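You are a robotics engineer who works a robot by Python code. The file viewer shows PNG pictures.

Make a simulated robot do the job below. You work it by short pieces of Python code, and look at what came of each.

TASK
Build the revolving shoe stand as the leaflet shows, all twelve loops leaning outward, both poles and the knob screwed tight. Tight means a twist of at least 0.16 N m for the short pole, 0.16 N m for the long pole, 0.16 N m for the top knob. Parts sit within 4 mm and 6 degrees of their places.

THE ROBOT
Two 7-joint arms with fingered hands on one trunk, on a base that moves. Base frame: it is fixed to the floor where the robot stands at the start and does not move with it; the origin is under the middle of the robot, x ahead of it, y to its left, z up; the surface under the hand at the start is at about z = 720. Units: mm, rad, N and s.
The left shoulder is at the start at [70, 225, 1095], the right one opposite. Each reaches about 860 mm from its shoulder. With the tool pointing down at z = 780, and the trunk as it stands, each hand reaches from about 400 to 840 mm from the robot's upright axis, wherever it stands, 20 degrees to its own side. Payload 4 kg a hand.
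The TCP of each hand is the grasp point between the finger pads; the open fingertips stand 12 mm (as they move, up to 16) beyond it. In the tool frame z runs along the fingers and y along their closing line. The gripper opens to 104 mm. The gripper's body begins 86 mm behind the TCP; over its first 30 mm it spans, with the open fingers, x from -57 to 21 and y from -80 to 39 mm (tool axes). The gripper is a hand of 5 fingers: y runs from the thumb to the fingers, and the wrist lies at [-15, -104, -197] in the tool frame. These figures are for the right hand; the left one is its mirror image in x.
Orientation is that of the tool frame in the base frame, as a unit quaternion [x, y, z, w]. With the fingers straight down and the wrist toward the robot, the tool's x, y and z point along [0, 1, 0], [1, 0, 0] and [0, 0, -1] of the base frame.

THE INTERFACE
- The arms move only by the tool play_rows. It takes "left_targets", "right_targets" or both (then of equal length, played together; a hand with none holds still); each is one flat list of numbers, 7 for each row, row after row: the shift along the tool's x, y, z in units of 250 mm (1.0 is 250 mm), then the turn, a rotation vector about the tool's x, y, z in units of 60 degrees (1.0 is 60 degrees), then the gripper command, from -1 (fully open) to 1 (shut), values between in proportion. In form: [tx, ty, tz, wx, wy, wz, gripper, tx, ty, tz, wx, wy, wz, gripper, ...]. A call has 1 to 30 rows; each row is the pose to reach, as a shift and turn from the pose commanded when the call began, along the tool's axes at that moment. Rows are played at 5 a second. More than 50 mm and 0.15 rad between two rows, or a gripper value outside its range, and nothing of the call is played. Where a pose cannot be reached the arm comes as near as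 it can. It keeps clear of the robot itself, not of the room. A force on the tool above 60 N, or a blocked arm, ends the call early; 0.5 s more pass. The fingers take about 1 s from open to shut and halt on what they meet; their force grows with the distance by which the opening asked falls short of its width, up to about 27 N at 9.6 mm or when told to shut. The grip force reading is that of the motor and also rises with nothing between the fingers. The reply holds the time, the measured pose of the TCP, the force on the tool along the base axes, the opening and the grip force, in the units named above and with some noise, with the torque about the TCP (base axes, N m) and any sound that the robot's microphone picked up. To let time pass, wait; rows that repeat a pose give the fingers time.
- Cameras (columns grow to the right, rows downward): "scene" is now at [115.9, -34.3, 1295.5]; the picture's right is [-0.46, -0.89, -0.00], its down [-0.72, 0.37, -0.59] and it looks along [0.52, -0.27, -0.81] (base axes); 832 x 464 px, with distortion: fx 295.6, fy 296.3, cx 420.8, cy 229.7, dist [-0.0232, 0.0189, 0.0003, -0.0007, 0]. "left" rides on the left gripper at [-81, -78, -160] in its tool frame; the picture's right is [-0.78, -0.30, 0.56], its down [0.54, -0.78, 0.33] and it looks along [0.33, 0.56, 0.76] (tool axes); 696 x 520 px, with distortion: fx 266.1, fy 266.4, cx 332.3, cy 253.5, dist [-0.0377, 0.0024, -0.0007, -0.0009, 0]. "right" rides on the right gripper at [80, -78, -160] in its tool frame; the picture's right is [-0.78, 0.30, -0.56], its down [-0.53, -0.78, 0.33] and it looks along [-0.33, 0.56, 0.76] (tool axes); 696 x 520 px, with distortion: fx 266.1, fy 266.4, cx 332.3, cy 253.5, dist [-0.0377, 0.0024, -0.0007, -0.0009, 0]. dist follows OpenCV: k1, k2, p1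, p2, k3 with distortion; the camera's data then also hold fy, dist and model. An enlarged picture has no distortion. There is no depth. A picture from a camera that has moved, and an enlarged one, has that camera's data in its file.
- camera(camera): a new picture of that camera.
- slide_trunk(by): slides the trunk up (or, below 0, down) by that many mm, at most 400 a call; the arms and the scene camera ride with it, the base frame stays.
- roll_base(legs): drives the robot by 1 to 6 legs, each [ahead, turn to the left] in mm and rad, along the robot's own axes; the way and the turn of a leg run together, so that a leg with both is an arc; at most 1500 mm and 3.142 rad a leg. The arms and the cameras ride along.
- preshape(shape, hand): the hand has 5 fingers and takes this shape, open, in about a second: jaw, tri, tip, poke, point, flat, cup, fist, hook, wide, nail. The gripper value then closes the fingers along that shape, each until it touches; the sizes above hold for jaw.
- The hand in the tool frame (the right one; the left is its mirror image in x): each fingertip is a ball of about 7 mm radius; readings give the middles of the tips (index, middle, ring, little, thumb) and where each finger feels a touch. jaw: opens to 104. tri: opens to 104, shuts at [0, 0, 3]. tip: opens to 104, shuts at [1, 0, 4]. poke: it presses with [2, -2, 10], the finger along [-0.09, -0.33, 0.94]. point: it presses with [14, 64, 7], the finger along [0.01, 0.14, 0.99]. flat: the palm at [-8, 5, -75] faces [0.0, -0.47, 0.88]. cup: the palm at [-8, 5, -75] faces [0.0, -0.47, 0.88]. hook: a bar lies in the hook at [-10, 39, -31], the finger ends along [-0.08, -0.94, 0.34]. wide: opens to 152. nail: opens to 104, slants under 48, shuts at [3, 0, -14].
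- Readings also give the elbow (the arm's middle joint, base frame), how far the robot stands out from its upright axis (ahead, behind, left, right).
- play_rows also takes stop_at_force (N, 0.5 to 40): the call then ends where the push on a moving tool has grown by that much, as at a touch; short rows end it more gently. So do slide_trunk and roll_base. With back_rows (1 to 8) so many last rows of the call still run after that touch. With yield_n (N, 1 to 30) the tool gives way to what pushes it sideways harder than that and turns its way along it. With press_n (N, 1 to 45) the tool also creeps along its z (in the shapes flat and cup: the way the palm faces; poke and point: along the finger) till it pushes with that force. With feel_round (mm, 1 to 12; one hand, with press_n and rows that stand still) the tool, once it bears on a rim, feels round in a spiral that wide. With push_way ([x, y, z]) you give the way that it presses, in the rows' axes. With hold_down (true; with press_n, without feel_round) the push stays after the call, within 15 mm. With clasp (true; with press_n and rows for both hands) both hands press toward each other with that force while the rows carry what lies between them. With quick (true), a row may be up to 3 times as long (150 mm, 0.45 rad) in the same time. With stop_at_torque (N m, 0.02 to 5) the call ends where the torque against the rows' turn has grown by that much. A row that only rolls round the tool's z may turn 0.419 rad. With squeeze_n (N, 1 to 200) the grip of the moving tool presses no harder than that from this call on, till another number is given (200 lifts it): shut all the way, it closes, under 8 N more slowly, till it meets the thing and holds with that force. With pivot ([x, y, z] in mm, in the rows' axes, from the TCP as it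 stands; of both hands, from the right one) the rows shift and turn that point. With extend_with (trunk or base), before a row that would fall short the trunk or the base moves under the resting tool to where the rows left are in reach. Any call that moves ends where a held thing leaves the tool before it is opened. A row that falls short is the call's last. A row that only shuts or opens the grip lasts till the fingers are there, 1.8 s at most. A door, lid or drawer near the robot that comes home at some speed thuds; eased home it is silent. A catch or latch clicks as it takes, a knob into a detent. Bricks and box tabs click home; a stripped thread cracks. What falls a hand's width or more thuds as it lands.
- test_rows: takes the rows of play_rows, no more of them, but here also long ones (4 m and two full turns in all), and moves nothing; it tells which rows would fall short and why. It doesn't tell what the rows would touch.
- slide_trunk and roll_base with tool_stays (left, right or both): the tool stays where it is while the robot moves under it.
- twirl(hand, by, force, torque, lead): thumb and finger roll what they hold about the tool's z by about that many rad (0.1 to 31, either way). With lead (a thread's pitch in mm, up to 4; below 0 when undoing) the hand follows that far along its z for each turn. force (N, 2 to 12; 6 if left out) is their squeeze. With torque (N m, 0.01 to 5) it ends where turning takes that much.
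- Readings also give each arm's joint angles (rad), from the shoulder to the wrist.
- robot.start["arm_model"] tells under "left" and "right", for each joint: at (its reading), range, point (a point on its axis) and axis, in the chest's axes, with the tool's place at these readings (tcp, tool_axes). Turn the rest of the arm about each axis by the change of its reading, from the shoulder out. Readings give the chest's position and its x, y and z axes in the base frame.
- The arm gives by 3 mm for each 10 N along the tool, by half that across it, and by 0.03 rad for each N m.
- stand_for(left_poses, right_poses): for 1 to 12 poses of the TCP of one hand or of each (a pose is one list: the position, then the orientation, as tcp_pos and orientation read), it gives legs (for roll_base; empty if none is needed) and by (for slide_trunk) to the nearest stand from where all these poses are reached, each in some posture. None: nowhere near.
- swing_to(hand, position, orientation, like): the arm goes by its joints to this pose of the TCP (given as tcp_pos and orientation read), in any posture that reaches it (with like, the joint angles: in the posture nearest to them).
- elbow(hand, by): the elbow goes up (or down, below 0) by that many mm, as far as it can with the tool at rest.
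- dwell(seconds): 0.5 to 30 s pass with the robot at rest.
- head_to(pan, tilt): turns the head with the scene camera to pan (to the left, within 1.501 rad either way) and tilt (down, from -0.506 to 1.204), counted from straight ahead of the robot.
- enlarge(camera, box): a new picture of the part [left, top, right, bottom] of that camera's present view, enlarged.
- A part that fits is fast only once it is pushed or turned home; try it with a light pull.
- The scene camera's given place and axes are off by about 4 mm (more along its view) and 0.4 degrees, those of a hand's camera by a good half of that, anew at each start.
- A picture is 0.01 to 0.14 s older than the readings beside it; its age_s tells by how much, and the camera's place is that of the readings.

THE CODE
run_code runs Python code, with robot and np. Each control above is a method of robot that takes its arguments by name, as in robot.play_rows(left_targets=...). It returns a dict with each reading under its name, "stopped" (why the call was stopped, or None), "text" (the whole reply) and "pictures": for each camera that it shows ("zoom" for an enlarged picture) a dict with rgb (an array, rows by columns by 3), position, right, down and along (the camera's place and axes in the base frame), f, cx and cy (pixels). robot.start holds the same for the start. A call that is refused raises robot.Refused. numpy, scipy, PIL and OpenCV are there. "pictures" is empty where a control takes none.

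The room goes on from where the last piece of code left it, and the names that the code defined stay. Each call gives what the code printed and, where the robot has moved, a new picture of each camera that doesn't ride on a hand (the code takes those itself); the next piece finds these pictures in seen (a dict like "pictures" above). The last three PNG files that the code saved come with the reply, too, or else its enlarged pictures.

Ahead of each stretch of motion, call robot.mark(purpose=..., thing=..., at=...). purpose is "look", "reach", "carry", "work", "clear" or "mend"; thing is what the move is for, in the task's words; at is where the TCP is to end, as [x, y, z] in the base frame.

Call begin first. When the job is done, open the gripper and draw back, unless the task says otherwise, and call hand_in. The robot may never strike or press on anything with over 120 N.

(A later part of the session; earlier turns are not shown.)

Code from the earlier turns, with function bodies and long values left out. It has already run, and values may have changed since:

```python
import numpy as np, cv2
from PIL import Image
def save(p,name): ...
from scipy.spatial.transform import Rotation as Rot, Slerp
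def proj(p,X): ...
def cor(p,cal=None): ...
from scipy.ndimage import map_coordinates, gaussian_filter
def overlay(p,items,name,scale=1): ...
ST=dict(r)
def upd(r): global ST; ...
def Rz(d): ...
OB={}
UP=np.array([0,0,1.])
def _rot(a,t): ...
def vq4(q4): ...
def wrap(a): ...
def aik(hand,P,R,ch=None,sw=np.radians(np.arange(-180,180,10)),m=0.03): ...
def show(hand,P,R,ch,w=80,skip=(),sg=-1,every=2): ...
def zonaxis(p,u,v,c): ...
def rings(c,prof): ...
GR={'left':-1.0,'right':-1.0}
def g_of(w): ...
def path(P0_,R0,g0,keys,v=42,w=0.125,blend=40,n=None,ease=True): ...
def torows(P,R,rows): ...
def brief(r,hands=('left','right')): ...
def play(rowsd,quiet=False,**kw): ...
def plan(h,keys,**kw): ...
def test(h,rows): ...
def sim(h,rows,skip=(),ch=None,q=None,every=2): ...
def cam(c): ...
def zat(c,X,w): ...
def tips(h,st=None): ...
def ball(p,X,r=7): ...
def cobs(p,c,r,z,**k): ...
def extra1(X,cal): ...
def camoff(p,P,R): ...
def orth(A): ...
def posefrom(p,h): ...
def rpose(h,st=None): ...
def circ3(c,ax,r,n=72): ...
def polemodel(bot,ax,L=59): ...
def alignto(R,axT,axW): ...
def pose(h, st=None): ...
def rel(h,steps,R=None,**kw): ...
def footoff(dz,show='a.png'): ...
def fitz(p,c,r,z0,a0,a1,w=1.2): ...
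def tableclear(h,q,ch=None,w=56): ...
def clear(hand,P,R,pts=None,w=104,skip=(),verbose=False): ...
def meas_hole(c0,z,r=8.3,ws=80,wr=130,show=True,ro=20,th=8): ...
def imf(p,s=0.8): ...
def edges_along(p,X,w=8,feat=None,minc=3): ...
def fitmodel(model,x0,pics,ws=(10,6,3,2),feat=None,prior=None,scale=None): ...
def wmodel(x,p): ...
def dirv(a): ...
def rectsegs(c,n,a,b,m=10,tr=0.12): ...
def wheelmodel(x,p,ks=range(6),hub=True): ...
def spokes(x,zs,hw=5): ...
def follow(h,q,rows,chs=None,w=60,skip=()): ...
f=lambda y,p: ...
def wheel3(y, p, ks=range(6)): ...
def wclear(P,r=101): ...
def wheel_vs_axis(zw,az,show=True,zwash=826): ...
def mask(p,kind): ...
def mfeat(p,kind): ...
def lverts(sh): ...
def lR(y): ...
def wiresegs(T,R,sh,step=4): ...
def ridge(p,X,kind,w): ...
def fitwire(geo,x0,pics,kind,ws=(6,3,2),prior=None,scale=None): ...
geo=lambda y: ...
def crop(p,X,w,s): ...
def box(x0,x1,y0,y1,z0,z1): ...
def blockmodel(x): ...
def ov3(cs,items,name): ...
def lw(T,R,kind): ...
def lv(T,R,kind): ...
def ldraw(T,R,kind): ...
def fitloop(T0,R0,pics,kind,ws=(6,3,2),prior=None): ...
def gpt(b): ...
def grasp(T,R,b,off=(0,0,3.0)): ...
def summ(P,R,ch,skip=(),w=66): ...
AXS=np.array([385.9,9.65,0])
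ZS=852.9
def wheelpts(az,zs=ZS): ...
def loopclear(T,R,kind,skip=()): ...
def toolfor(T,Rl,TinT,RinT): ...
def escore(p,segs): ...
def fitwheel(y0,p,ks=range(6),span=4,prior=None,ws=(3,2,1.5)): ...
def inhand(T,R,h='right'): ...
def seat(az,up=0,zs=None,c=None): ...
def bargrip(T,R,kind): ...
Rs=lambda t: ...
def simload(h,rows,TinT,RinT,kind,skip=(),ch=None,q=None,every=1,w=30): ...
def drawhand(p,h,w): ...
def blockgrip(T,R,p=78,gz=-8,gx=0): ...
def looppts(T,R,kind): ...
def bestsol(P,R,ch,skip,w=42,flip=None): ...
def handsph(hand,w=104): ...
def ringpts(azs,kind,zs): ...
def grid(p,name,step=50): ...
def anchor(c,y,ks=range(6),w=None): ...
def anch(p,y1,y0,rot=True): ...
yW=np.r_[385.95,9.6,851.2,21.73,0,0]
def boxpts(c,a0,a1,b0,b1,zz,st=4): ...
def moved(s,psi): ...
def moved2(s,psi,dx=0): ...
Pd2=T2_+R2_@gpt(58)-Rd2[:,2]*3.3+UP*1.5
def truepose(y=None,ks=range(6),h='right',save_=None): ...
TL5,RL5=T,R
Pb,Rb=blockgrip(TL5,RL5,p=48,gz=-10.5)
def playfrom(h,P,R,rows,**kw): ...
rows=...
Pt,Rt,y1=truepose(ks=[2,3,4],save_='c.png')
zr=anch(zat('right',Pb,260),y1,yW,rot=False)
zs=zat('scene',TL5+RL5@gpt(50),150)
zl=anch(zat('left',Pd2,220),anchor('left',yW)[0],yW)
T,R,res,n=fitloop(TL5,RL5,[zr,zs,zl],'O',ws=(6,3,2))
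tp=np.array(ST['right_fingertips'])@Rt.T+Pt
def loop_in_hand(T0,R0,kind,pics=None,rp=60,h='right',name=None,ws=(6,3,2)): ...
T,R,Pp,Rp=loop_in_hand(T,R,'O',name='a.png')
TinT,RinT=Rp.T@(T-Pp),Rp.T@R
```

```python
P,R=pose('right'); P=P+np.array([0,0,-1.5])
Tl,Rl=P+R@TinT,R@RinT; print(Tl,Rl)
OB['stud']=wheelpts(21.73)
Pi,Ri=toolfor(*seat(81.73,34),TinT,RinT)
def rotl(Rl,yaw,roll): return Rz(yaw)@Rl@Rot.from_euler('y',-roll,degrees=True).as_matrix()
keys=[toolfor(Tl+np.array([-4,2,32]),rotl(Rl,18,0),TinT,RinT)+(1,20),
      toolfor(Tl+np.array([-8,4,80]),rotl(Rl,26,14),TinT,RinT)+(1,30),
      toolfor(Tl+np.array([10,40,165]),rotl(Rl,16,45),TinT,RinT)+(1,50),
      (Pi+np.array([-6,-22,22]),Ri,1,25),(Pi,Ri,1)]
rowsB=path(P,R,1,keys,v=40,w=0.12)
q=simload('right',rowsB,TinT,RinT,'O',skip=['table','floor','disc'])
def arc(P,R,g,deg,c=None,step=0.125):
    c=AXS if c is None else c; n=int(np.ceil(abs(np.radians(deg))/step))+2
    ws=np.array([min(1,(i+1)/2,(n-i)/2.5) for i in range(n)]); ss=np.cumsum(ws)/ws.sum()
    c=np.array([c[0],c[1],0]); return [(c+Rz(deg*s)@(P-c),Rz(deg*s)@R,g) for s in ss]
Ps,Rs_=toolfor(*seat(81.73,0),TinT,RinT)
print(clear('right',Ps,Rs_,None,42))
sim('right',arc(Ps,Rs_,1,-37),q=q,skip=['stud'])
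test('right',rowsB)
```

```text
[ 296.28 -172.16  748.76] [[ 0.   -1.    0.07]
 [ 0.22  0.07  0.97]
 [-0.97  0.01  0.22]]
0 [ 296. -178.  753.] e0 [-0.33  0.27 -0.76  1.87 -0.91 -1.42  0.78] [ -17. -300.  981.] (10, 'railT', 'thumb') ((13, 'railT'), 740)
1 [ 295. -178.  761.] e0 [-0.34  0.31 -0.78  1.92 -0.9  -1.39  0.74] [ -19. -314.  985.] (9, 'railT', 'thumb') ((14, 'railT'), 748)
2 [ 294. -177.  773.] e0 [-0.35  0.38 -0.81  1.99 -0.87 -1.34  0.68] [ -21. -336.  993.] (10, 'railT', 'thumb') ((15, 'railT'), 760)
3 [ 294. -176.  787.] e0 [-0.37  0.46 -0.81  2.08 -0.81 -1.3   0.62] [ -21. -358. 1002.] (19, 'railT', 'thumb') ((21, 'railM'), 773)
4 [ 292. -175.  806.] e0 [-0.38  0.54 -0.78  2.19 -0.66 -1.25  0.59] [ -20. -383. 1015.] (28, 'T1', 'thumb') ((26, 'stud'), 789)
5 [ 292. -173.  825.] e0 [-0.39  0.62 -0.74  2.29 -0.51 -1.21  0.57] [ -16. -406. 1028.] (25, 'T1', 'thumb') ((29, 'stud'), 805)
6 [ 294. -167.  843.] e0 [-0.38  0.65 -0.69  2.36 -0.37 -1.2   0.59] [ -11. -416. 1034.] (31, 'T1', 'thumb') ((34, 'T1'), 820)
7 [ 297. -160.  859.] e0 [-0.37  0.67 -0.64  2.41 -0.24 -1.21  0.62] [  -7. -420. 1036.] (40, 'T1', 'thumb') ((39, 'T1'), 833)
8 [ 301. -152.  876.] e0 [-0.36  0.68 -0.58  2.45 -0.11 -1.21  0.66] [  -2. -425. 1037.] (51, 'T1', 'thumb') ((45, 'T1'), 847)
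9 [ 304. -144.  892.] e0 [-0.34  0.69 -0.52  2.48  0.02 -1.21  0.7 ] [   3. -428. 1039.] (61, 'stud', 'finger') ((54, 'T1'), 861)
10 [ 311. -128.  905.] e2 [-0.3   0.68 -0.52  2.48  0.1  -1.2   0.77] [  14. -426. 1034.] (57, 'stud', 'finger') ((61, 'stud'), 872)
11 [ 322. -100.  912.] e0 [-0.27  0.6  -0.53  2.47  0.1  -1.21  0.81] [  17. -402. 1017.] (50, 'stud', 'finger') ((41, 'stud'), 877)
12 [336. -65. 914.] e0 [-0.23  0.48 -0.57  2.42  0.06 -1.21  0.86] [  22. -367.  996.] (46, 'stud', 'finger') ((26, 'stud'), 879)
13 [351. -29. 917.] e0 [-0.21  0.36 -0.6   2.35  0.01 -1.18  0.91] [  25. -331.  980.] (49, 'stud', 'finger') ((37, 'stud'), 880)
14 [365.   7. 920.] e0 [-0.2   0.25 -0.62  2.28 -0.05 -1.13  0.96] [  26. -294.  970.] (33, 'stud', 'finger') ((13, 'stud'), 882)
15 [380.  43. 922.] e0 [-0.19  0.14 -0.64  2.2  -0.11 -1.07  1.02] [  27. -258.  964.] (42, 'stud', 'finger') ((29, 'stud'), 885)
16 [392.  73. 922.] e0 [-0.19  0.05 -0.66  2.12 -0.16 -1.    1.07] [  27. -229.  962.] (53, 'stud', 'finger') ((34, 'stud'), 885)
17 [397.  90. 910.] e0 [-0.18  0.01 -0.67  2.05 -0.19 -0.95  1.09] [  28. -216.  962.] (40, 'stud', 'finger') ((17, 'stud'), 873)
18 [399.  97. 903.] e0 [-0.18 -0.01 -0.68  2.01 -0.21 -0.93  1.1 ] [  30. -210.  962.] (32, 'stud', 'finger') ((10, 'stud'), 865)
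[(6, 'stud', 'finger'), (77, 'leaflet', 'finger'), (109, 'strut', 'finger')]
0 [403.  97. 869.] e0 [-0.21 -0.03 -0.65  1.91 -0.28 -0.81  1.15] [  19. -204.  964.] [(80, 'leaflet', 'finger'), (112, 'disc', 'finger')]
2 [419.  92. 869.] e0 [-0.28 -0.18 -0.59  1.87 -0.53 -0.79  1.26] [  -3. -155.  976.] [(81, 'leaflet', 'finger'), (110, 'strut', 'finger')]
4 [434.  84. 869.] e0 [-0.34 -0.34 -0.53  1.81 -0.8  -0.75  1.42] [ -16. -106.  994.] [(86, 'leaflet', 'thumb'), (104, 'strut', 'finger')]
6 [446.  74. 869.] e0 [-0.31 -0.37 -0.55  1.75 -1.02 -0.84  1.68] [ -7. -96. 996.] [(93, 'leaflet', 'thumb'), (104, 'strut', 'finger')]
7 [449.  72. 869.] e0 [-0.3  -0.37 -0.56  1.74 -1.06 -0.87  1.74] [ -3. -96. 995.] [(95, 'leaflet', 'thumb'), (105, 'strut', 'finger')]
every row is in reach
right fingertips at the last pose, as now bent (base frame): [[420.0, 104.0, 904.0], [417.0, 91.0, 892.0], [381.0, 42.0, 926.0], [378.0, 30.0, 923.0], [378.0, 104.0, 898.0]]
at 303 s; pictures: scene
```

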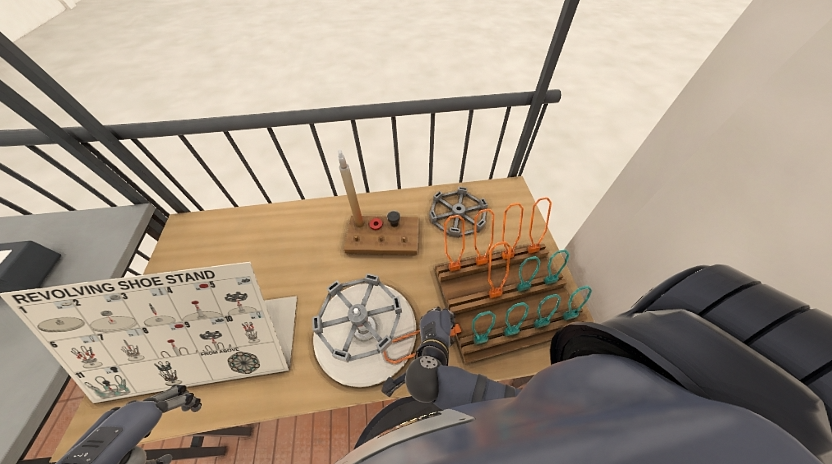

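```python
keys=[toolfor(Tl+np.array([-4,2,32]),rotl(Rl,18,0),TinT,RinT)+(1,20),
      toolfor(Tl+np.array([-4,4,80]),rotl(Rl,24,15),TinT,RinT)+(1,30),
      toolfor(Tl+np.array([36,36,172]),rotl(Rl,12,46),TinT,RinT)+(1,50),
      (Pi+np.array([-4,-22,28]),Ri,1,25),(Pi,Ri,1)]
rowsB=path(P,R,1,keys,v=38,w=0.12)
q=simload('right',rowsB,TinT,RinT,'O',skip=['table','floor','disc'])
worst=min(loopclear(p+r@TinT,r@RinT,'O',['table','floor','disc'])[0][0] for p,r,g in rowsB)
if worst>=8:
    robot.mark(purpose='carry',thing='orange loop 1',at=[float(x) for x in Pi-UP*34])
    r=playfrom('right',P,R,rowsB)
    print(ST['right_fingertips'])
    Pp,Rp=posefrom(cam('right'),'right')
    T,R,Pp,Rp=loop_in_hand(Pp+Rp@TinT,Rp@RinT,'O',name='a.png')
    print(Rp.T@(T-Pp),TinT); save(cam('right'),'b.png')
```

```text
0 [ 296. -178.  753.] e0 [-0.33  0.27 -0.76  1.87 -0.91 -1.42  0.78] [ -17. -300.  981.] (10, 'railT', 'thumb') ((13, 'railT'), 741)
1 [ 295. -178.  761.] e0 [-0.34  0.32 -0.78  1.92 -0.9  -1.39  0.73] [ -19. -315.  985.] (8, 'railT', 'thumb') ((14, 'railT'), 749)
2 [ 294. -177.  773.] e0 [-0.35  0.39 -0.81  1.99 -0.87 -1.34  0.67] [ -21. -337.  993.] (10, 'railT', 'thumb') ((15, 'railT'), 761)
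3 [ 294. -176.  789.] e0 [-0.37  0.46 -0.81  2.08 -0.8  -1.29  0.62] [ -21. -360. 1003.] (21, 'railT', 'thumb') ((21, 'railM'), 775)
4 [ 294. -175.  808.] e0 [-0.38  0.54 -0.77  2.2  -0.64 -1.25  0.59] [ -20. -383. 1015.] (28, 'T1', 'thumb') ((20, 'stud'), 791)
5 [ 296. -173.  828.] e0 [-0.38  0.61 -0.72  2.3  -0.48 -1.22  0.58] [ -15. -403. 1026.] (27, 'T1', 'thumb') ((21, 'stud'), 807)
6 [ 303. -167.  846.] e0 [-0.37  0.63 -0.66  2.36 -0.33 -1.22  0.6 ] [  -9. -410. 1029.] (34, 'T1', 'thumb') ((34, 'stud'), 822)
7 [ 311. -160.  864.] e0 [-0.34  0.64 -0.6   2.4  -0.19 -1.24  0.63] [  -2. -413. 1029.] (44, 'T1', 'thumb') ((47, 'T1'), 838)
8 [ 318. -153.  883.] e0 [-0.32  0.64 -0.53  2.44 -0.06 -1.25  0.66] [   5. -415. 1028.] (58, 'T1', 'thumb') ((55, 'T1'), 853)
9 [ 327. -145.  900.] e0 [-0.3   0.64 -0.47  2.46  0.07 -1.26  0.71] [  12. -414. 1026.] (60, 'stud', 'finger') ((66, 'stud'), 868)
10 [ 335. -127.  913.] e0 [-0.27  0.59 -0.45  2.46  0.14 -1.26  0.75] [  18. -402. 1016.] (59, 'stud', 'finger') ((57, 'stud'), 879)
11 [345. -98. 919.] e0 [-0.23  0.5  -0.47  2.44  0.13 -1.26  0.79] [  23. -376. 1000.] (54, 'stud', 'finger') ((38, 'stud'), 884)
12 [356. -62. 921.] e0 [-0.21  0.39 -0.52  2.39  0.07 -1.25  0.83] [  26. -342.  984.] (53, 'stud', 'finger') ((30, 'stud'), 885)
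13 [366. -25. 924.] e0 [-0.2   0.29 -0.56  2.34  0.01 -1.21  0.88] [  27. -308.  973.] (52, 'stud', 'finger') ((40, 'stud'), 887)
14 [376.  11. 926.] e0 [-0.19  0.18 -0.59  2.27 -0.05 -1.15  0.93] [  27. -275.  966.] (40, 'stud', 'finger') ((15, 'stud'), 889)
15 [387.  47. 929.] e0 [-0.19  0.09 -0.62  2.2  -0.11 -1.08  0.99] [  26. -242.  963.] (52, 'stud', 'finger') ((37, 'stud'), 891)
16 [395.  76. 925.] e0 [-0.19  0.01 -0.64  2.12 -0.16 -1.01  1.04] [  24. -217.  963.] (56, 'stud', 'finger') ((35, 'stud'), 888)
17 [397.  91. 911.] e0 [-0.19 -0.02 -0.65  2.05 -0.19 -0.95  1.05] [  24. -207.  963.] (41, 'stud', 'finger') ((18, 'stud'), 874)
18 [399.  97. 903.] e0 [-0.19 -0.03 -0.66  2.01 -0.2  -0.92  1.06] [  24. -203.  963.] (32, 'stud', 'finger') ((10, 'stud'), 865)
  ! right joints allow a turn about the tool's z of: [0.524, -5.934]
right t 307.8 [397.88  98.01 900.1 ] yaw -10.1 z [0.125, 0.669, -0.732] F [-0.4, -0.3, -0.4] T [0.03, 0.03, 0.0] w 25.5 f 10.1 
    q [-0.003, 0.175, -0.873, 2.007, -0.25, -0.983, 1.419] elb [82.5, -263.0, 963.0] chest [-0.5, -0.3, 1289.1]
    right_touch [[7.8, 14.2, 4.5], [-8.2, 14.5, 3.1], None, None, [-0.8, -16.0, 3.2]]
    right joints allow a turn about the tool's z of [0.524, -5.934]
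[[8.0, 18.4, 3.5], [-7.6, 20.1, 3.5], [-25.5, -4.7, -66.6], [-37.2, -4.9, -70.8], [-0.4, -22.5, 2.5]]
fit 0.05 112 dT [ 0.01  0.02 -0.33] dR [-0.16 -0.52 -0.74] 
tips in loop [[6.2, -18.6, -3.2], [-5.3, -20.0, -13.9], [0.1, 22.5, -8.0]]
[ 5.36 -0.07 -3.21] [ 5.56 -0.08 -3.46]
at 308 s; pictures: scene, _t.png, a.png, b.png
```

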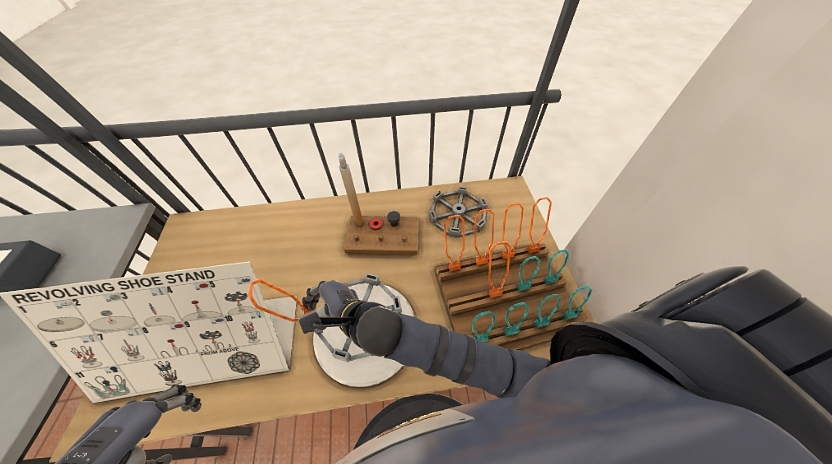

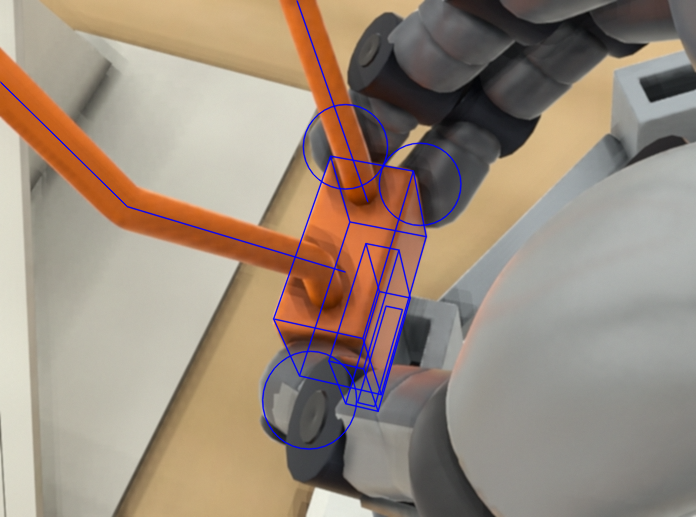

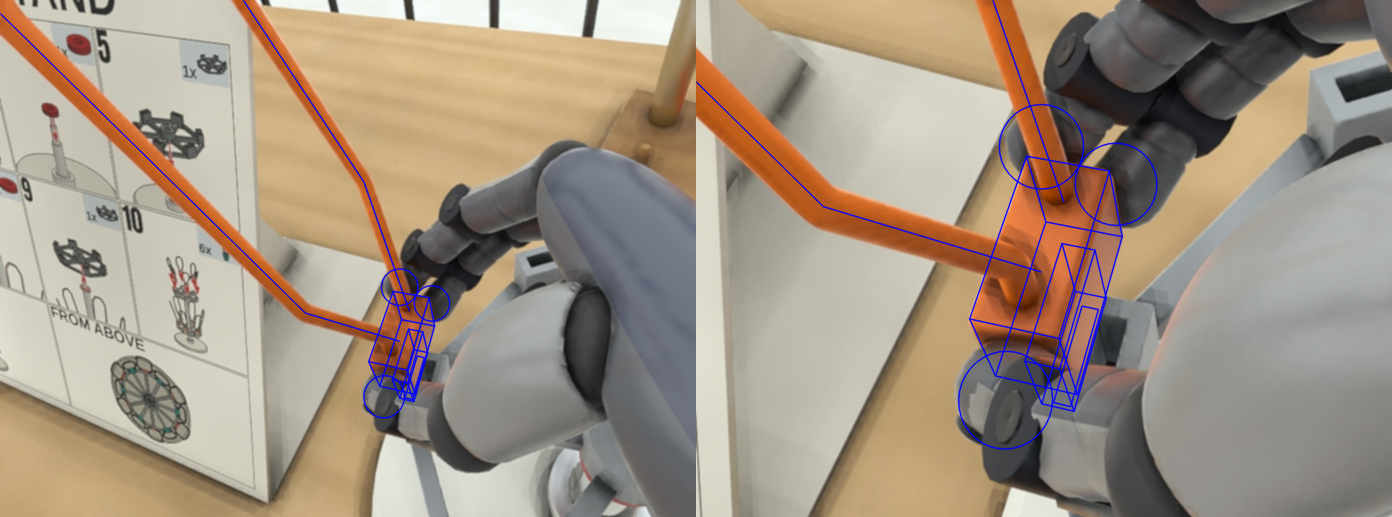

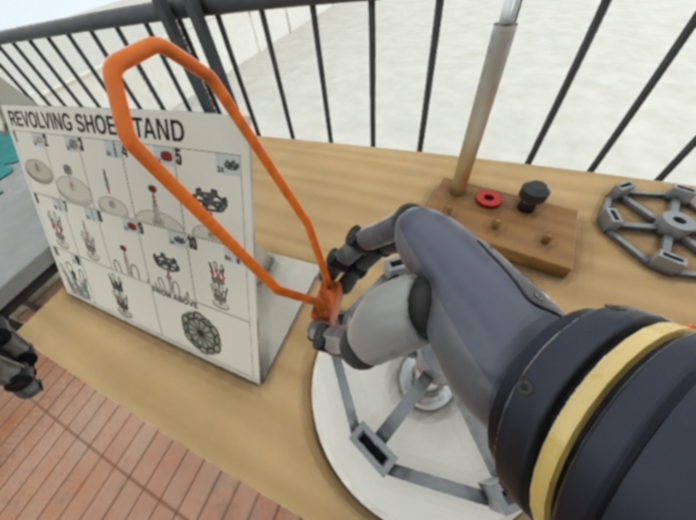

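```python
TinT,RinT=Rp.T@(T-Pp),Rp.T@R
def handmask(p,X,h='right',w=30,extra=None):
    """True where the points X are not hidden by the hand h (sphere model) as seen from p"""
    P,R=pose(h); S=handsph(h,w); 
    if p['cam']==h: S=S[S[:,4]!=4]
    Cc=S[:,:3]@R.T+P; o=np.array(p['position']); D=X-o; L=np.linalg.norm(D,axis=1); D=D/L[:,None]
    t=D@(Cc-o).T; d2=((Cc-o)**2).sum(1)[None]-t**2
    return ~((d2<(S[:,3]+1.5)[None]**2)&(t>0)&(t<L[:,None])).any(1)
def vis_segs(y,p,ks=range(6)):
    out=[]
    for X in wheel3(y,p,ks):
        m=handmask(p,X); i=np.flatnonzero(m)
        runs=np.split(i,np.flatnonzero(np.diff(i)>1)+1) if len(i) else []
        runs=[r_ for r_ in runs if len(r_)>=3]; out.append(max(runs,key=len) if runs else None)
    return out
def fitwheel2(y0,pics,ws=(5,3,2),free_az=False,tp=800):
    V={id(p):vis_segs(y0,p) for p in pics}
    model=lambda y,p:[X[i] for X,i in zip(wheel3(y,p),V[id(p)]) if i is not None]
    y,res,fr=fitmodel(model,y0,pics,ws=ws,scale=[1,1,1,1,.01,.01],prior=lambda v:[(v[4]-y0[4])*tp,(v[5]-y0[5])*tp,(v[3]-y0[3])*(0.2 if free_az else 8)])
    return y,res,fr,model
pr=cam('right'); zr=zat('right',seat(112)[0]-UP*22,260)
y1,res,fr,model=fitwheel2(yW,[pr,zr]); print('right',y1-yW,res,fr)
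Tr=T-(y1[:3]-yW[:3]); print('loop by right',Tr-seat(81.73)[0], np.degrees(Rot.from_matrix(R@Rz(81.73).T).as_rotvec()))
overlay(zr,model(y1,zr)+ldraw(T,R,'O'),'a.png')
zl=zat('left',yW[:3],330); y2,res,fr,model=fitwheel2(yW,[zl]); print('left',y2-yW,res,fr)
zl2=anch(zat('left',seat(81.73)[0]-UP*15,90),y2,yW,rot=False)
overlay(zl2,wheel3(yW,zl2)+ldraw(Tr,R,'O'),'b.png'); overlay(zl,model(y2,zl),'c.png')
```

```text
right [ 1.06 -2.45  1.13 -0.11  0.    0.  ] 0.4146833006188837 0.8290155440414507
loop by right [-1.51  2.71 30.11] [-0.36 -0.79 -0.69]
left [ 1.65  1.09  0.04  0.   -0.   -0.  ] 0.26380866945288084 0.9239543726235742
at 308 s; pictures: a.png, b.png, c.png
```

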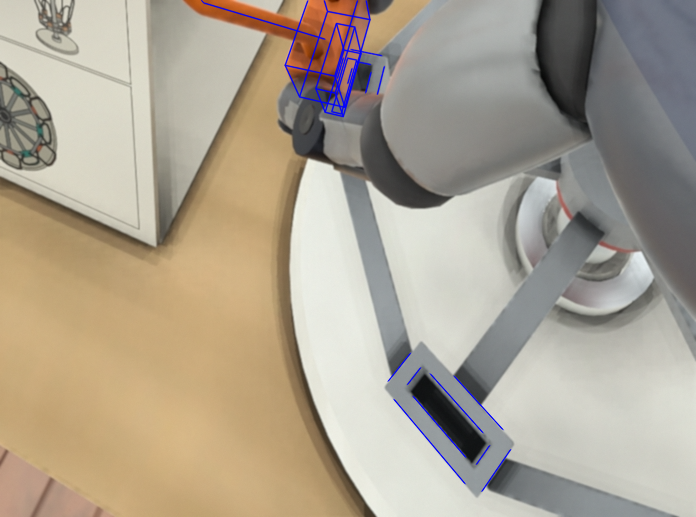

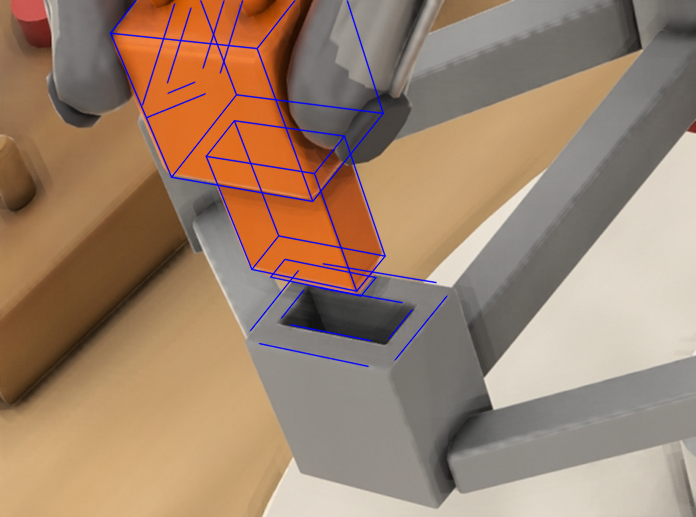

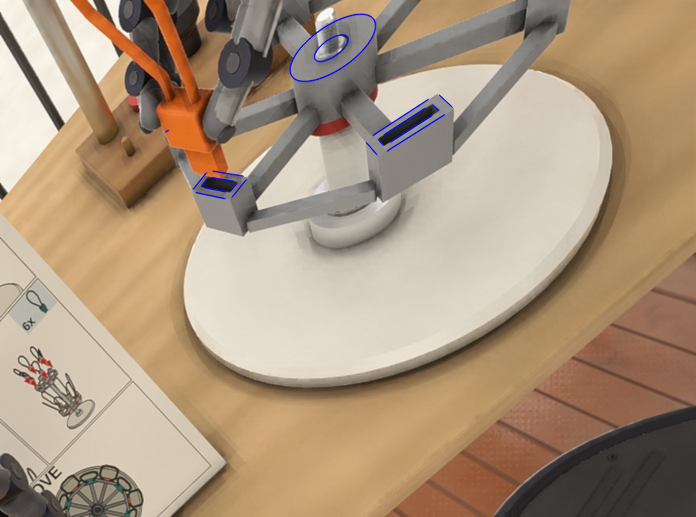

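```python
def measure(az,kind,y0,zs,name=None,left=True):
    global TinT,RinT
    Pp,Rp=posefrom(cam('right'),'right')
    T,R,Pp,Rp=loop_in_hand(Pp+Rp@TinT,Rp@RinT,kind)
    TinT,RinT=Rp.T@(T-Pp),Rp.T@R
    S=seat(az,0,zs)[0]
    pr=cam('right'); zr=zat('right',seat(az+30,0,zs)[0]-UP*22,260)
    y1,res,fr,model=fitwheel2(y0,[pr,zr]); print('anchor right',(y1-y0).round(2),round(res,2),round(fr,2))
    dy=y1[:3]-y0[:3]; Tr=T-dy; rv=Rot.from_matrix(R@Rz(az).T).as_rotvec()
    tip=Tr+R@np.array([0,0,-43.5])-(S-UP*22)
    print('tip rel. slot (radial,tangential,up)',(Rz(az).T@tip).round(2),'rot',np.degrees(Rz(az).T@rv).round(2))
    ims=[anch(zat('right',S-UP*10+dy,170),y1,y0,rot=False)]
    if left:
        zl=zat('left',y0[:3],330); y2,res,fr,_=fitwheel2(y0,[zl]); ims.append(anch(zat('left',S-UP*15+(y2[:3]-y0[:3]),80),y2,y0,rot=False))
    if name:
        k=int(round((az-y0[3])/60))%6
        ov3(ims,wheel3(y0,ims[0],ks=[k])[:8]+ldraw(Tr,R,kind),name)
    return Tr,R,Pp-dy,Rp
def correct(Tr,R,Pt,az,zs,up):
    """base shift and rotvec of the TCP that bring the loop to seat+up"""
    Ts,Rs=seat(az,up,zs); Rm=Rs@R.T; P2=Ts+Rm@(Pt-Tr); return P2-Pt,Rot.from_matrix(Rm).as_rotvec()
d,rv=correct(Tr,R,Pp-(y1[:3]-yW[:3]),81.73,ZS,25); print(d,np.degrees(rv))
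r=rel('right',[(d*np.array([1,1,0.5]),1,rv),(d,1,rv)])
Tr,R,Pt,Rt=measure(81.73,'O',yW,ZS,'a.png')
```

```text
[ 1.45 -2.68 -5.12] [0.36 0.79 0.69]
  ! right joints allow a turn about the tool's z of: [0.524, -5.934]
right t 308.5 [399.18  95.46 897.14] yaw -9.3 z [0.106, 0.676, -0.73] F [-0.3, 1.4, -0.6] T [0.02, 0.0, -0.02] w 25.7 f 10.1 
    q [0.009, 0.19, -0.866, 2.0, -0.204, -0.97, 1.408] elb [90.7, -272.7, 962.8] chest [-0.3, -0.4, 1289.1]
    right_touch [[7.8, 14.0, 4.0], [-9.2, 15.4, 3.2], None, None, [-0.2, -16.0, 3.5]]
    right joints allow a turn about the tool's z of [0.524, -5.934]
fit 0.04 112 dT [-0.03 -0.05 -0.03] dR [-0.03 -0.03 -0.17] 
tips in loop [[6.3, -18.6, -3.2], [-5.1, -20.0, -13.9], [0.1, 22.5, -7.9]]
anchor right [ 1.89 -0.18 -3.11  1.13 -0.   -0.  ] 0.54 0.72
tip rel. slot (radial,tangential,up) [-2.69  0.49  9.62] rot [-0.01 -0.07 -0.1 ]
at 309 s; pictures: scene, _t.png, a.png
```

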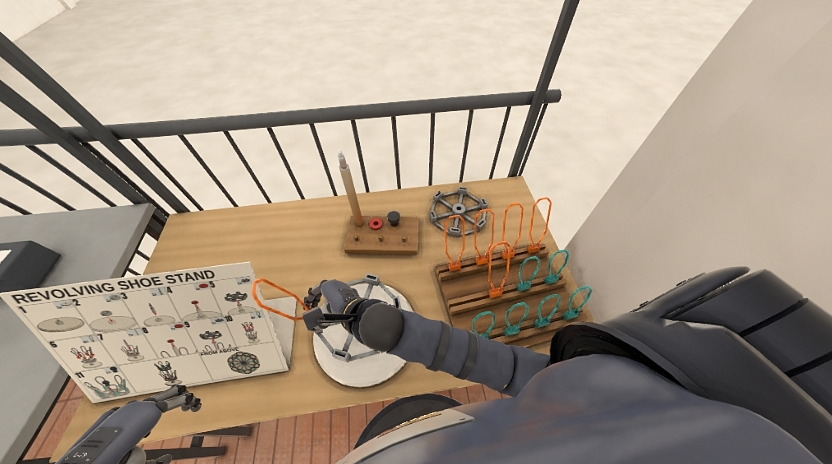

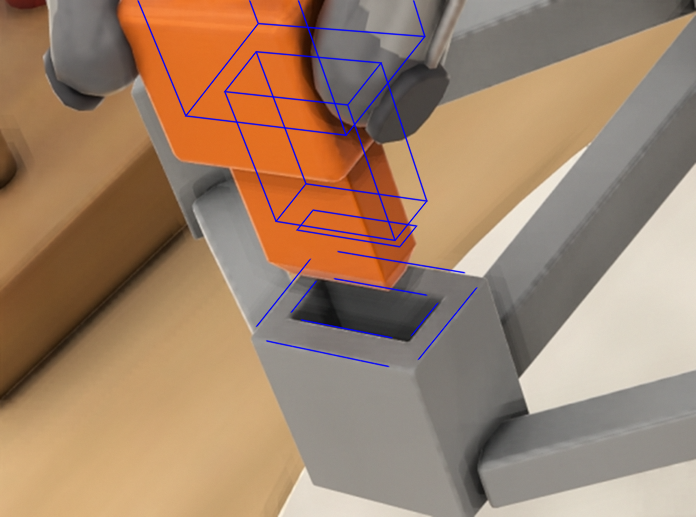

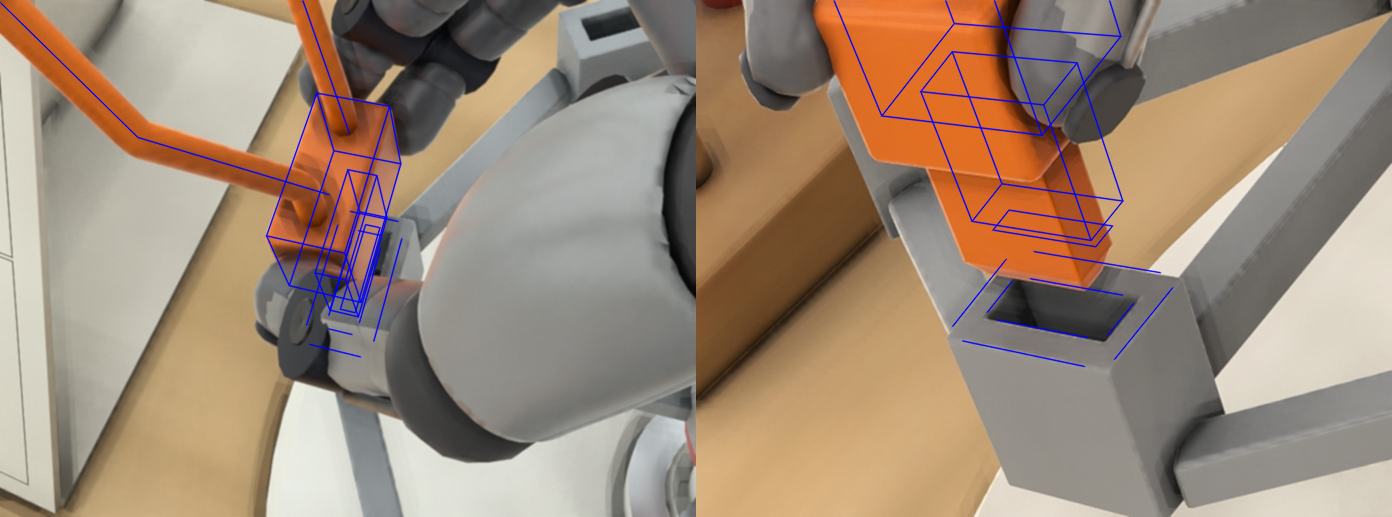

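```python
def ovl(p,items,scale=1):
    im=p['rgb'].copy(); q=cor(p)
    if scale!=1: im=cv2.resize(im,None,fx=scale,fy=scale,interpolation=cv2.INTER_CUBIC)
    for X in items:
        uv=(np.atleast_2d(proj(q,X))+0.5)*scale-0.5
        if len(uv)>1: cv2.polylines(im,[np.round(np.clip(uv,-5000,5000)*16).astype(np.int32)],False,(0,0,255),1,cv2.LINE_AA,4)
    return im
def ov3(cs,items,name):
    ims=[ovl(c,items) for c in cs]; h=min(i.shape[0] for i in ims); Image.fromarray(np.hstack([i[:h] for i in ims])).save(name)
from scipy.ndimage import gaussian_filter
def coarse(segs,pics,rng=(4,4,4),step=1.0,top=1):
    """translation of the model that best lies on image edges; segs: per picture list of polylines"""
    G=np.array(np.meshgrid(*[np.arange(-r_,r_+.01,step) for r_ in rng],indexing='ij')).reshape(3,-1).T; tot=np.zeros(len(G))
    for p,sg in zip(pics,segs):
        if not sg: continue
        q=cor(p); X=np.vstack(sg); Tn=np.vstack([np.gradient(s,axis=0) for s in sg]); uv=proj(q,X); t=proj(q,X+Tn*0.1)-uv; t/=np.linalg.norm(t,axis=1)[:,None]+1e-9
        J=np.stack([proj(q,X+e)-uv for e in np.eye(3)],2); pxmm=np.median(np.linalg.norm(J,axis=1).max(1))
        g=gaussian_filter(imf(p).mean(2),max(0.6,0.3*pxmm)); gy,gx=np.gradient(g); H,W=g.shape
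        ok=(uv[:,0]>3)&(uv[:,0]<W-4)&(uv[:,1]>3)&(uv[:,1]<H-4)&((X-q['position'])@q['along']>20)
        if ok.sum()<5: continue
        U=uv[ok][None]+np.einsum('nij,gj->gni',J[ok],G)
        a=map_coordinates(gx,[U[...,1],U[...,0]],order=1)*-t[ok,1]+map_coordinates(gy,[U[...,1],U[...,0]],order=1)*t[ok,0]
        tot+=np.sqrt(np.abs(a)*pxmm).sum(1)
    return G[np.argmax(tot)]
def fitwheel2(y0,pics,ws=(2.5,2,1.5),free_az=False,tp=800,rng=(4,4,4)):
    V={id(p):vis_segs(y0,p) for p in pics}
    model=lambda y,p:[X[i] for X,i in zip(wheel3(y,p),V[id(p)]) if i is not None]
    d=coarse([model(y0,p) for p in pics],pics,rng)
    y,res,fr=fitmodel(model,y0+np.r_[d,0,0,0],pics,ws=ws,scale=[1,1,1,1,.01,.01],prior=lambda v:[(v[4]-y0[4])*tp,(v[5]-y0[5])*tp,(v[3]-y0[3])*(0.2 if free_az else 8)])
    return y,res,fr,model
Tr,R,Pt,Rt=measure(81.73,'O',yW,ZS,'a.png')
```

```text
fit 0.04 112 dT [-0.01 -0.02  0.02] dR [-0.04  0.02 -0.06] 
tips in loop [[6.3, -18.6, -3.2], [-5.1, -20.0, -13.9], [0.1, 22.4, -8.0]]
anchor right [ 0.35 -2.35  1.55 -0.27 -0.    0.  ] 0.35 0.86
tip rel. slot (radial,tangential,up) [-0.37 -0.71  4.98] rot [ 0.   -0.03 -0.15]
at 309 s; pictures: a.png
```

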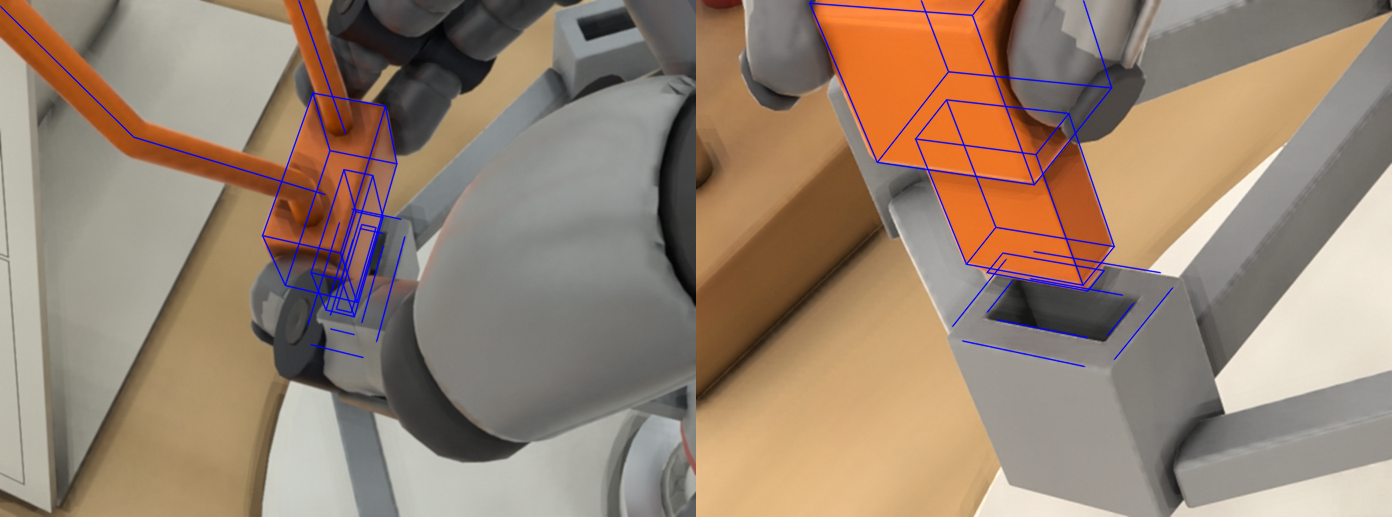

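```python
robot.mark(purpose='work',thing='orange loop 1 into its socket',at=[float(x) for x in Pt-UP*26.5])
dxy=Rz(81.73)@np.array([0.4,0.5,0])
r=rel('right',[(dxy-UP*z,1) for z in (3,7,11,15,19,23,26,28.5)],stop_at_force=6)
Tr,R,Pt,Rt=measure(81.73,'O',yW,ZS,'a.png')
```

```text
! right joints allow a turn about the tool's z of: [0.698, -5.934]
right t 310.8 [399.05  95.63 868.86] yaw -9.2 z [0.105, 0.675, -0.73] F [0.6, 0.7, 0.1] T [0.03, 0.01, -0.02] w 25.7 f 9.9 
    q [-0.007, 0.199, -0.869, 1.92, -0.232, -0.876, 1.44] elb [81.6, -275.1, 961.9] chest [-0.4, -0.2, 1289.5]
    right_touch [[8.2, 13.9, 3.9], [-8.7, 14.9, 2.2], None, None, [-0.5, -16.7, 2.4]]
    right joints allow a turn about the tool's z of [0.698, -5.934]
fit 0.04 112 dT [-0.02  0.05  0.1 ] dR [ 0.15 -0.05 -0.15] 
tips in loop [[6.3, -18.6, -3.3], [-5.1, -20.1, -14.0], [0.0, 22.4, -8.0]]
anchor right [ 0.84 -0.96  4.19 -0.27 -0.    0.01] 0.42 0.9
tip rel. slot (radial,tangential,up) [ -0.7   -0.34 -24.82] rot [-0.08 -0.14 -0.13]
at 311 s; pictures: scene, a.png
```

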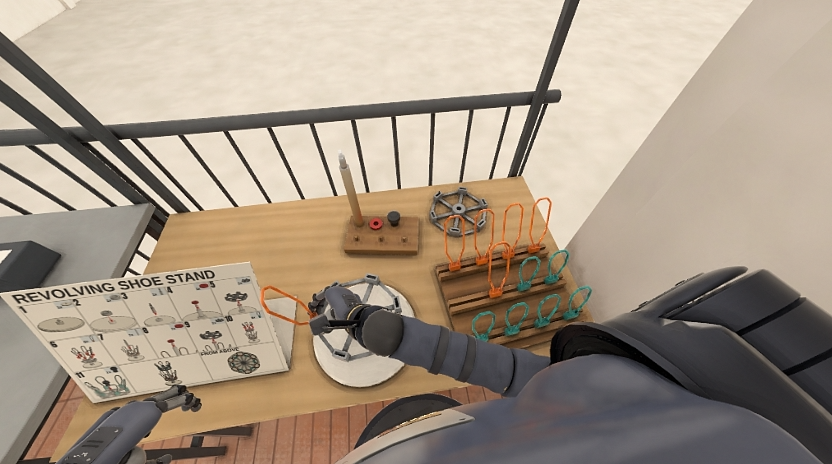

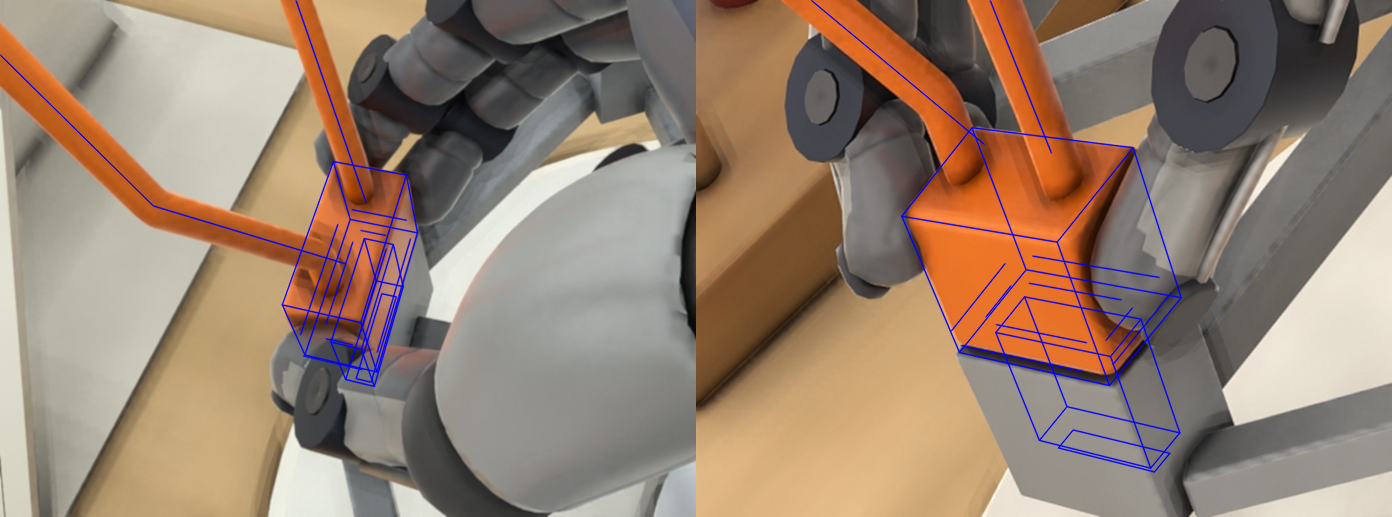

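```python
r=rel('right',[(-UP*z,1) for z in (1,2,3,4,5)],stop_at_force=7)
zl=zat('left',seat(81.73)[0]-UP*20,70); save(zl,'a.png')
zs=zat('scene',yW[:3],150); y,res,fr,model=fitwheel2(yW,[zs],free_az=True,tp=10); print(y,y[4:]*57.3,res,fr); overlay(zs,model(y,zs),'b.png')
```

```text
! right joints allow a turn about the tool's z of: [0.698, -5.934]
right t 312.1 [400.36  95.88 865.51] yaw -9.2 z [0.106, 0.677, -0.729] F [0.3, 0.8, 3.9] T [0.01, 0.02, 0.01] w 25.2 f 10.1 
    q [-0.007, 0.199, -0.867, 1.911, -0.232, -0.866, 1.442] elb [81.6, -275.1, 961.9] chest [-0.6, -0.2, 1289.5]
    right_touch [[9.3, 14.1, 4.3], [-7.8, 14.1, 3.5], None, None, [1.6, -17.0, 2.3]]
    right joints allow a turn about the tool's z of [0.698, -5.934]
[386.59  10.43 851.57  21.12   0.01   0.04] [0.52 2.37] 0.24384818208461495 0.9910714285714286
at 312 s; pictures: scene, a.png, b.png
```

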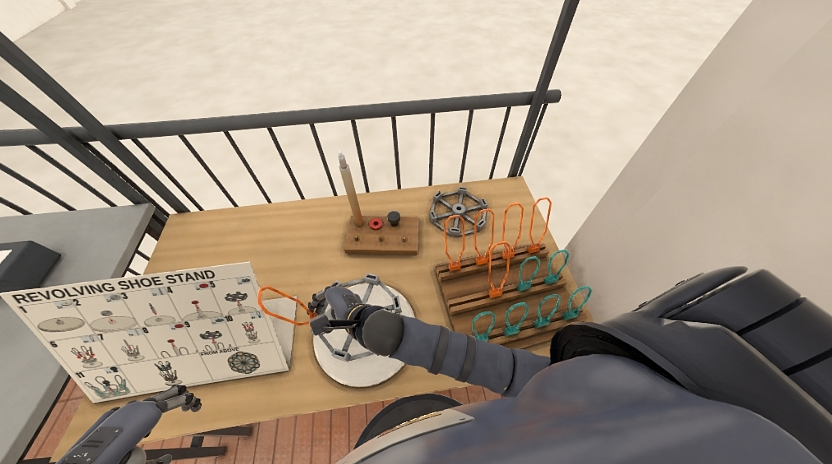

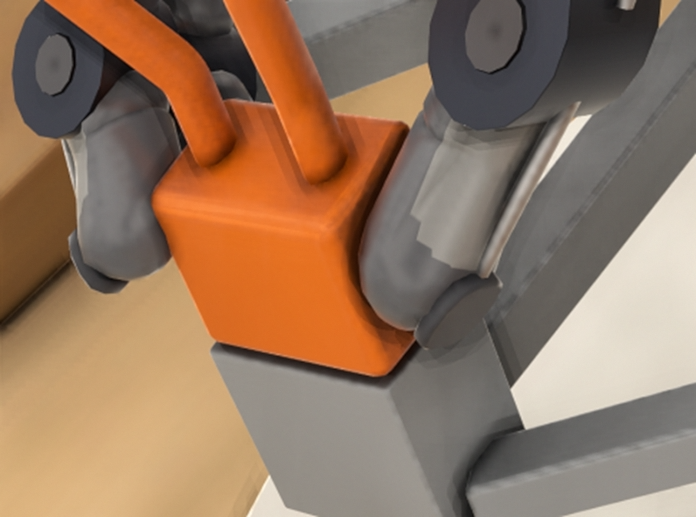

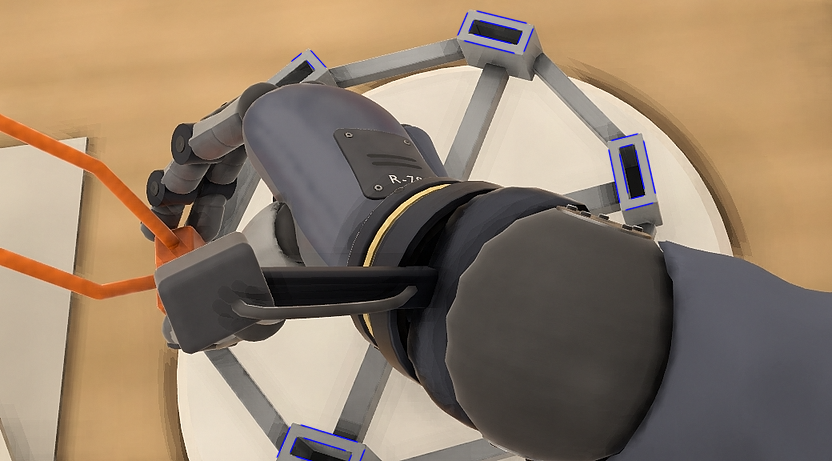

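```python
r=rel('right',[(-UP*z,1) for z in (1,2,3,4)],stop_at_force=6)
zl=zat('left',seat(81.73)[0]-UP*22,70); save(zl,'a.png')
r=rel('right',[(UP*z,1) for z in (3,6,9,12,14)],stop_at_force=14)
zl=zat('left',seat(81.73)[0]-UP*22,70); save(zl,'b.png')
zs=zat('scene',yW[:3],150); y,res,fr,model=fitwheel2(yW,[zs],free_az=True,tp=10,ws=(6,4,2.5,2)); print(y,y[4:]*57.3,res,fr)
```

```text
! right joints allow a turn about the tool's z of: [0.698, -5.934]
right t 313.2 [400.71  95.66 864.27] yaw -9.3 z [0.11, 0.679, -0.726] F [0.3, 0.4, 9.2] T [0.02, 0.02, 0.0] w 26.0 f 10.1 
    q [-0.009, 0.197, -0.866, 1.902, -0.236, -0.853, 1.443] elb [80.9, -274.2, 962.9] chest [-1.1, -0.8, 1289.8]
    right_touch [[10.1, 15.1, 3.6], [-8.4, 14.5, 2.6], None, None, [2.6, -16.3, 3.2]]
    right joints allow a turn about the tool's z of [0.698, -5.934]
  ! right joints allow a turn about the tool's z of: [0.698, -5.934]
right t 314.6 [399.57  95.49 873.1 ] yaw -9.3 z [0.106, 0.675, -0.73] F [0.2, -1.0, -0.3] T [0.05, -0.02, -0.02] w 25.8 f 10.2 
    q [-0.009, 0.195, -0.866, 1.937, -0.227, -0.894, 1.431] elb [83.8, -272.8, 962.2] chest [0.6, 0.3, 1289.6]
    right_touch [[9.1, 15.1, 4.2], [-8.7, 15.2, 4.0], None, None, [-0.3, -15.6, 3.1]]
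    right joints allow a turn about the tool's z of [0.698, -5.934]
[386.53   9.31 851.52  21.45  -0.01  -0.02] [-0.29 -1.36] 0.23045732556416434 0.9815668202764977
at 315 s; pictures: scene, a.png, b.png
```

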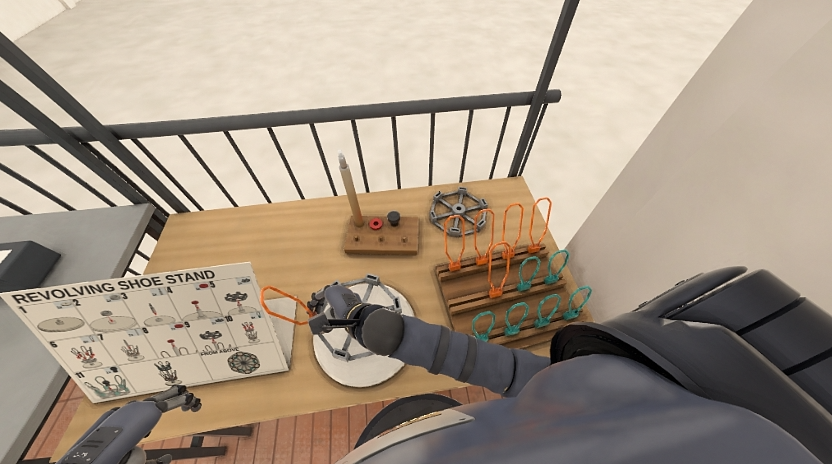

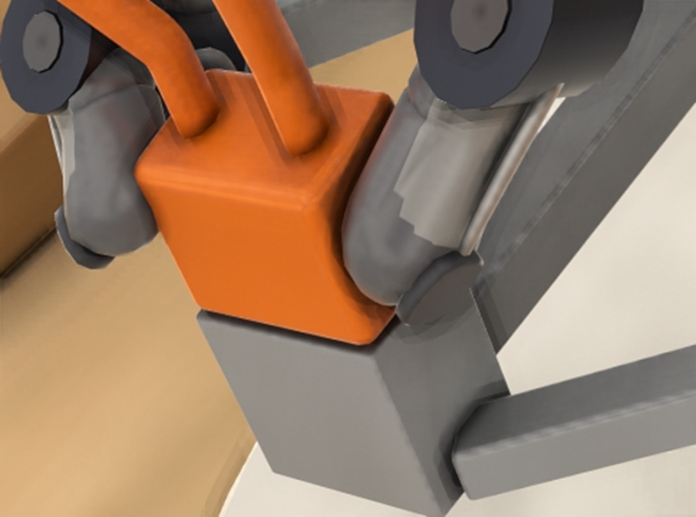

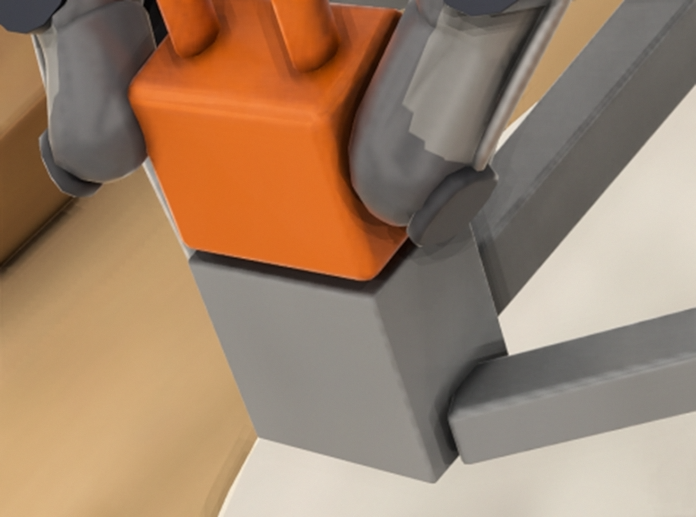

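```python
r=rel('right',[(-UP*3.5,1),(-UP*7,1)],stop_at_force=5)
robot.mark(purpose='work',thing='lower wheel, turn to the next socket',at=[449,72,869])
r=rel('right',[((0,0,0),g_of(33))])
P,R=pose('right')
rowsT=arc(P,R,g_of(33),-37)
q=sim('right',rowsT,skip=['stud'],every=3); test('right',rowsT)
zl=zat('left',seat(81.73)[0]-UP*22,70); save(zl,'a.png')
```

```text
! right joints allow a turn about the tool's z of: [0.698, -5.934]
right t 315.4 [400.44  95.86 867.22] yaw -9.2 z [0.106, 0.676, -0.73] F [0.1, 2.0, -0.3] T [0.0, 0.01, -0.05] w 25.8 f 10.2 
    q [-0.01, 0.195, -0.862, 1.916, -0.23, -0.871, 1.435] elb [83.8, -272.8, 962.2] chest [0.4, 0.7, 1289.7]
    right_touch [[9.0, 14.7, 4.2], [-8.9, 15.0, 4.3], None, None, [0.5, -15.7, 3.2]]
    right joints allow a turn about the tool's z of [0.698, -5.934]
  ! right joints allow a turn about the tool's z of: [0.698, -5.934]
right t 316.5 [401.2   94.6  866.28] yaw -9.3 z [0.106, 0.674, -0.731] F [0.3, -1.0, 0.2] T [0.0, -0.02, 0.0] w 32.1 f 0.1 
    q [-0.01, 0.197, -0.862, 1.916, -0.229, -0.871, 1.433] elb [83.4, -272.6, 959.8] chest [0.5, 0.4, 1289.7]
    right_mean force [0.0, 0.88, 0.16]
    right joints allow a turn about the tool's z of [0.698, -5.934]
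0 [405.  94. 866.] e0 [-0.03  0.17 -0.85  1.91 -0.28 -0.88  1.46] [  77. -264.  962.] [(80, 'leaflet', 'finger'), (109, 'strut', 'finger')]
3 [428.  85. 866.] e0 [-0.13 -0.01 -0.77  1.85 -0.61 -0.95  1.64] [  45. -206.  961.] [(85, 'leaflet', 'thumb'), (103, 'strut', 'finger')]
6 [447.  71. 866.] e0 [-0.17 -0.17 -0.71  1.77 -0.89 -1.03  1.83] [  32. -157.  969.] [(87, 'leaflet', 'thumb'), (109, 'strut', 'finger')]
7 [449.  68. 866.] e0 [-0.17 -0.19 -0.71  1.75 -0.93 -1.05  1.86] [  31. -150.  970.] [(88, 'leaflet', 'thumb'), (110, 'disc', 'finger')]
every row is in reach
right fingertips at the last pose, as now bent (base frame): [[471.0, 58.0, 869.0], [461.0, 51.0, 858.0], [400.0, 32.0, 894.0], [390.0, 24.0, 890.0], [432.0, 88.0, 864.0]]
at 317 s; pictures: scene, a.png
```

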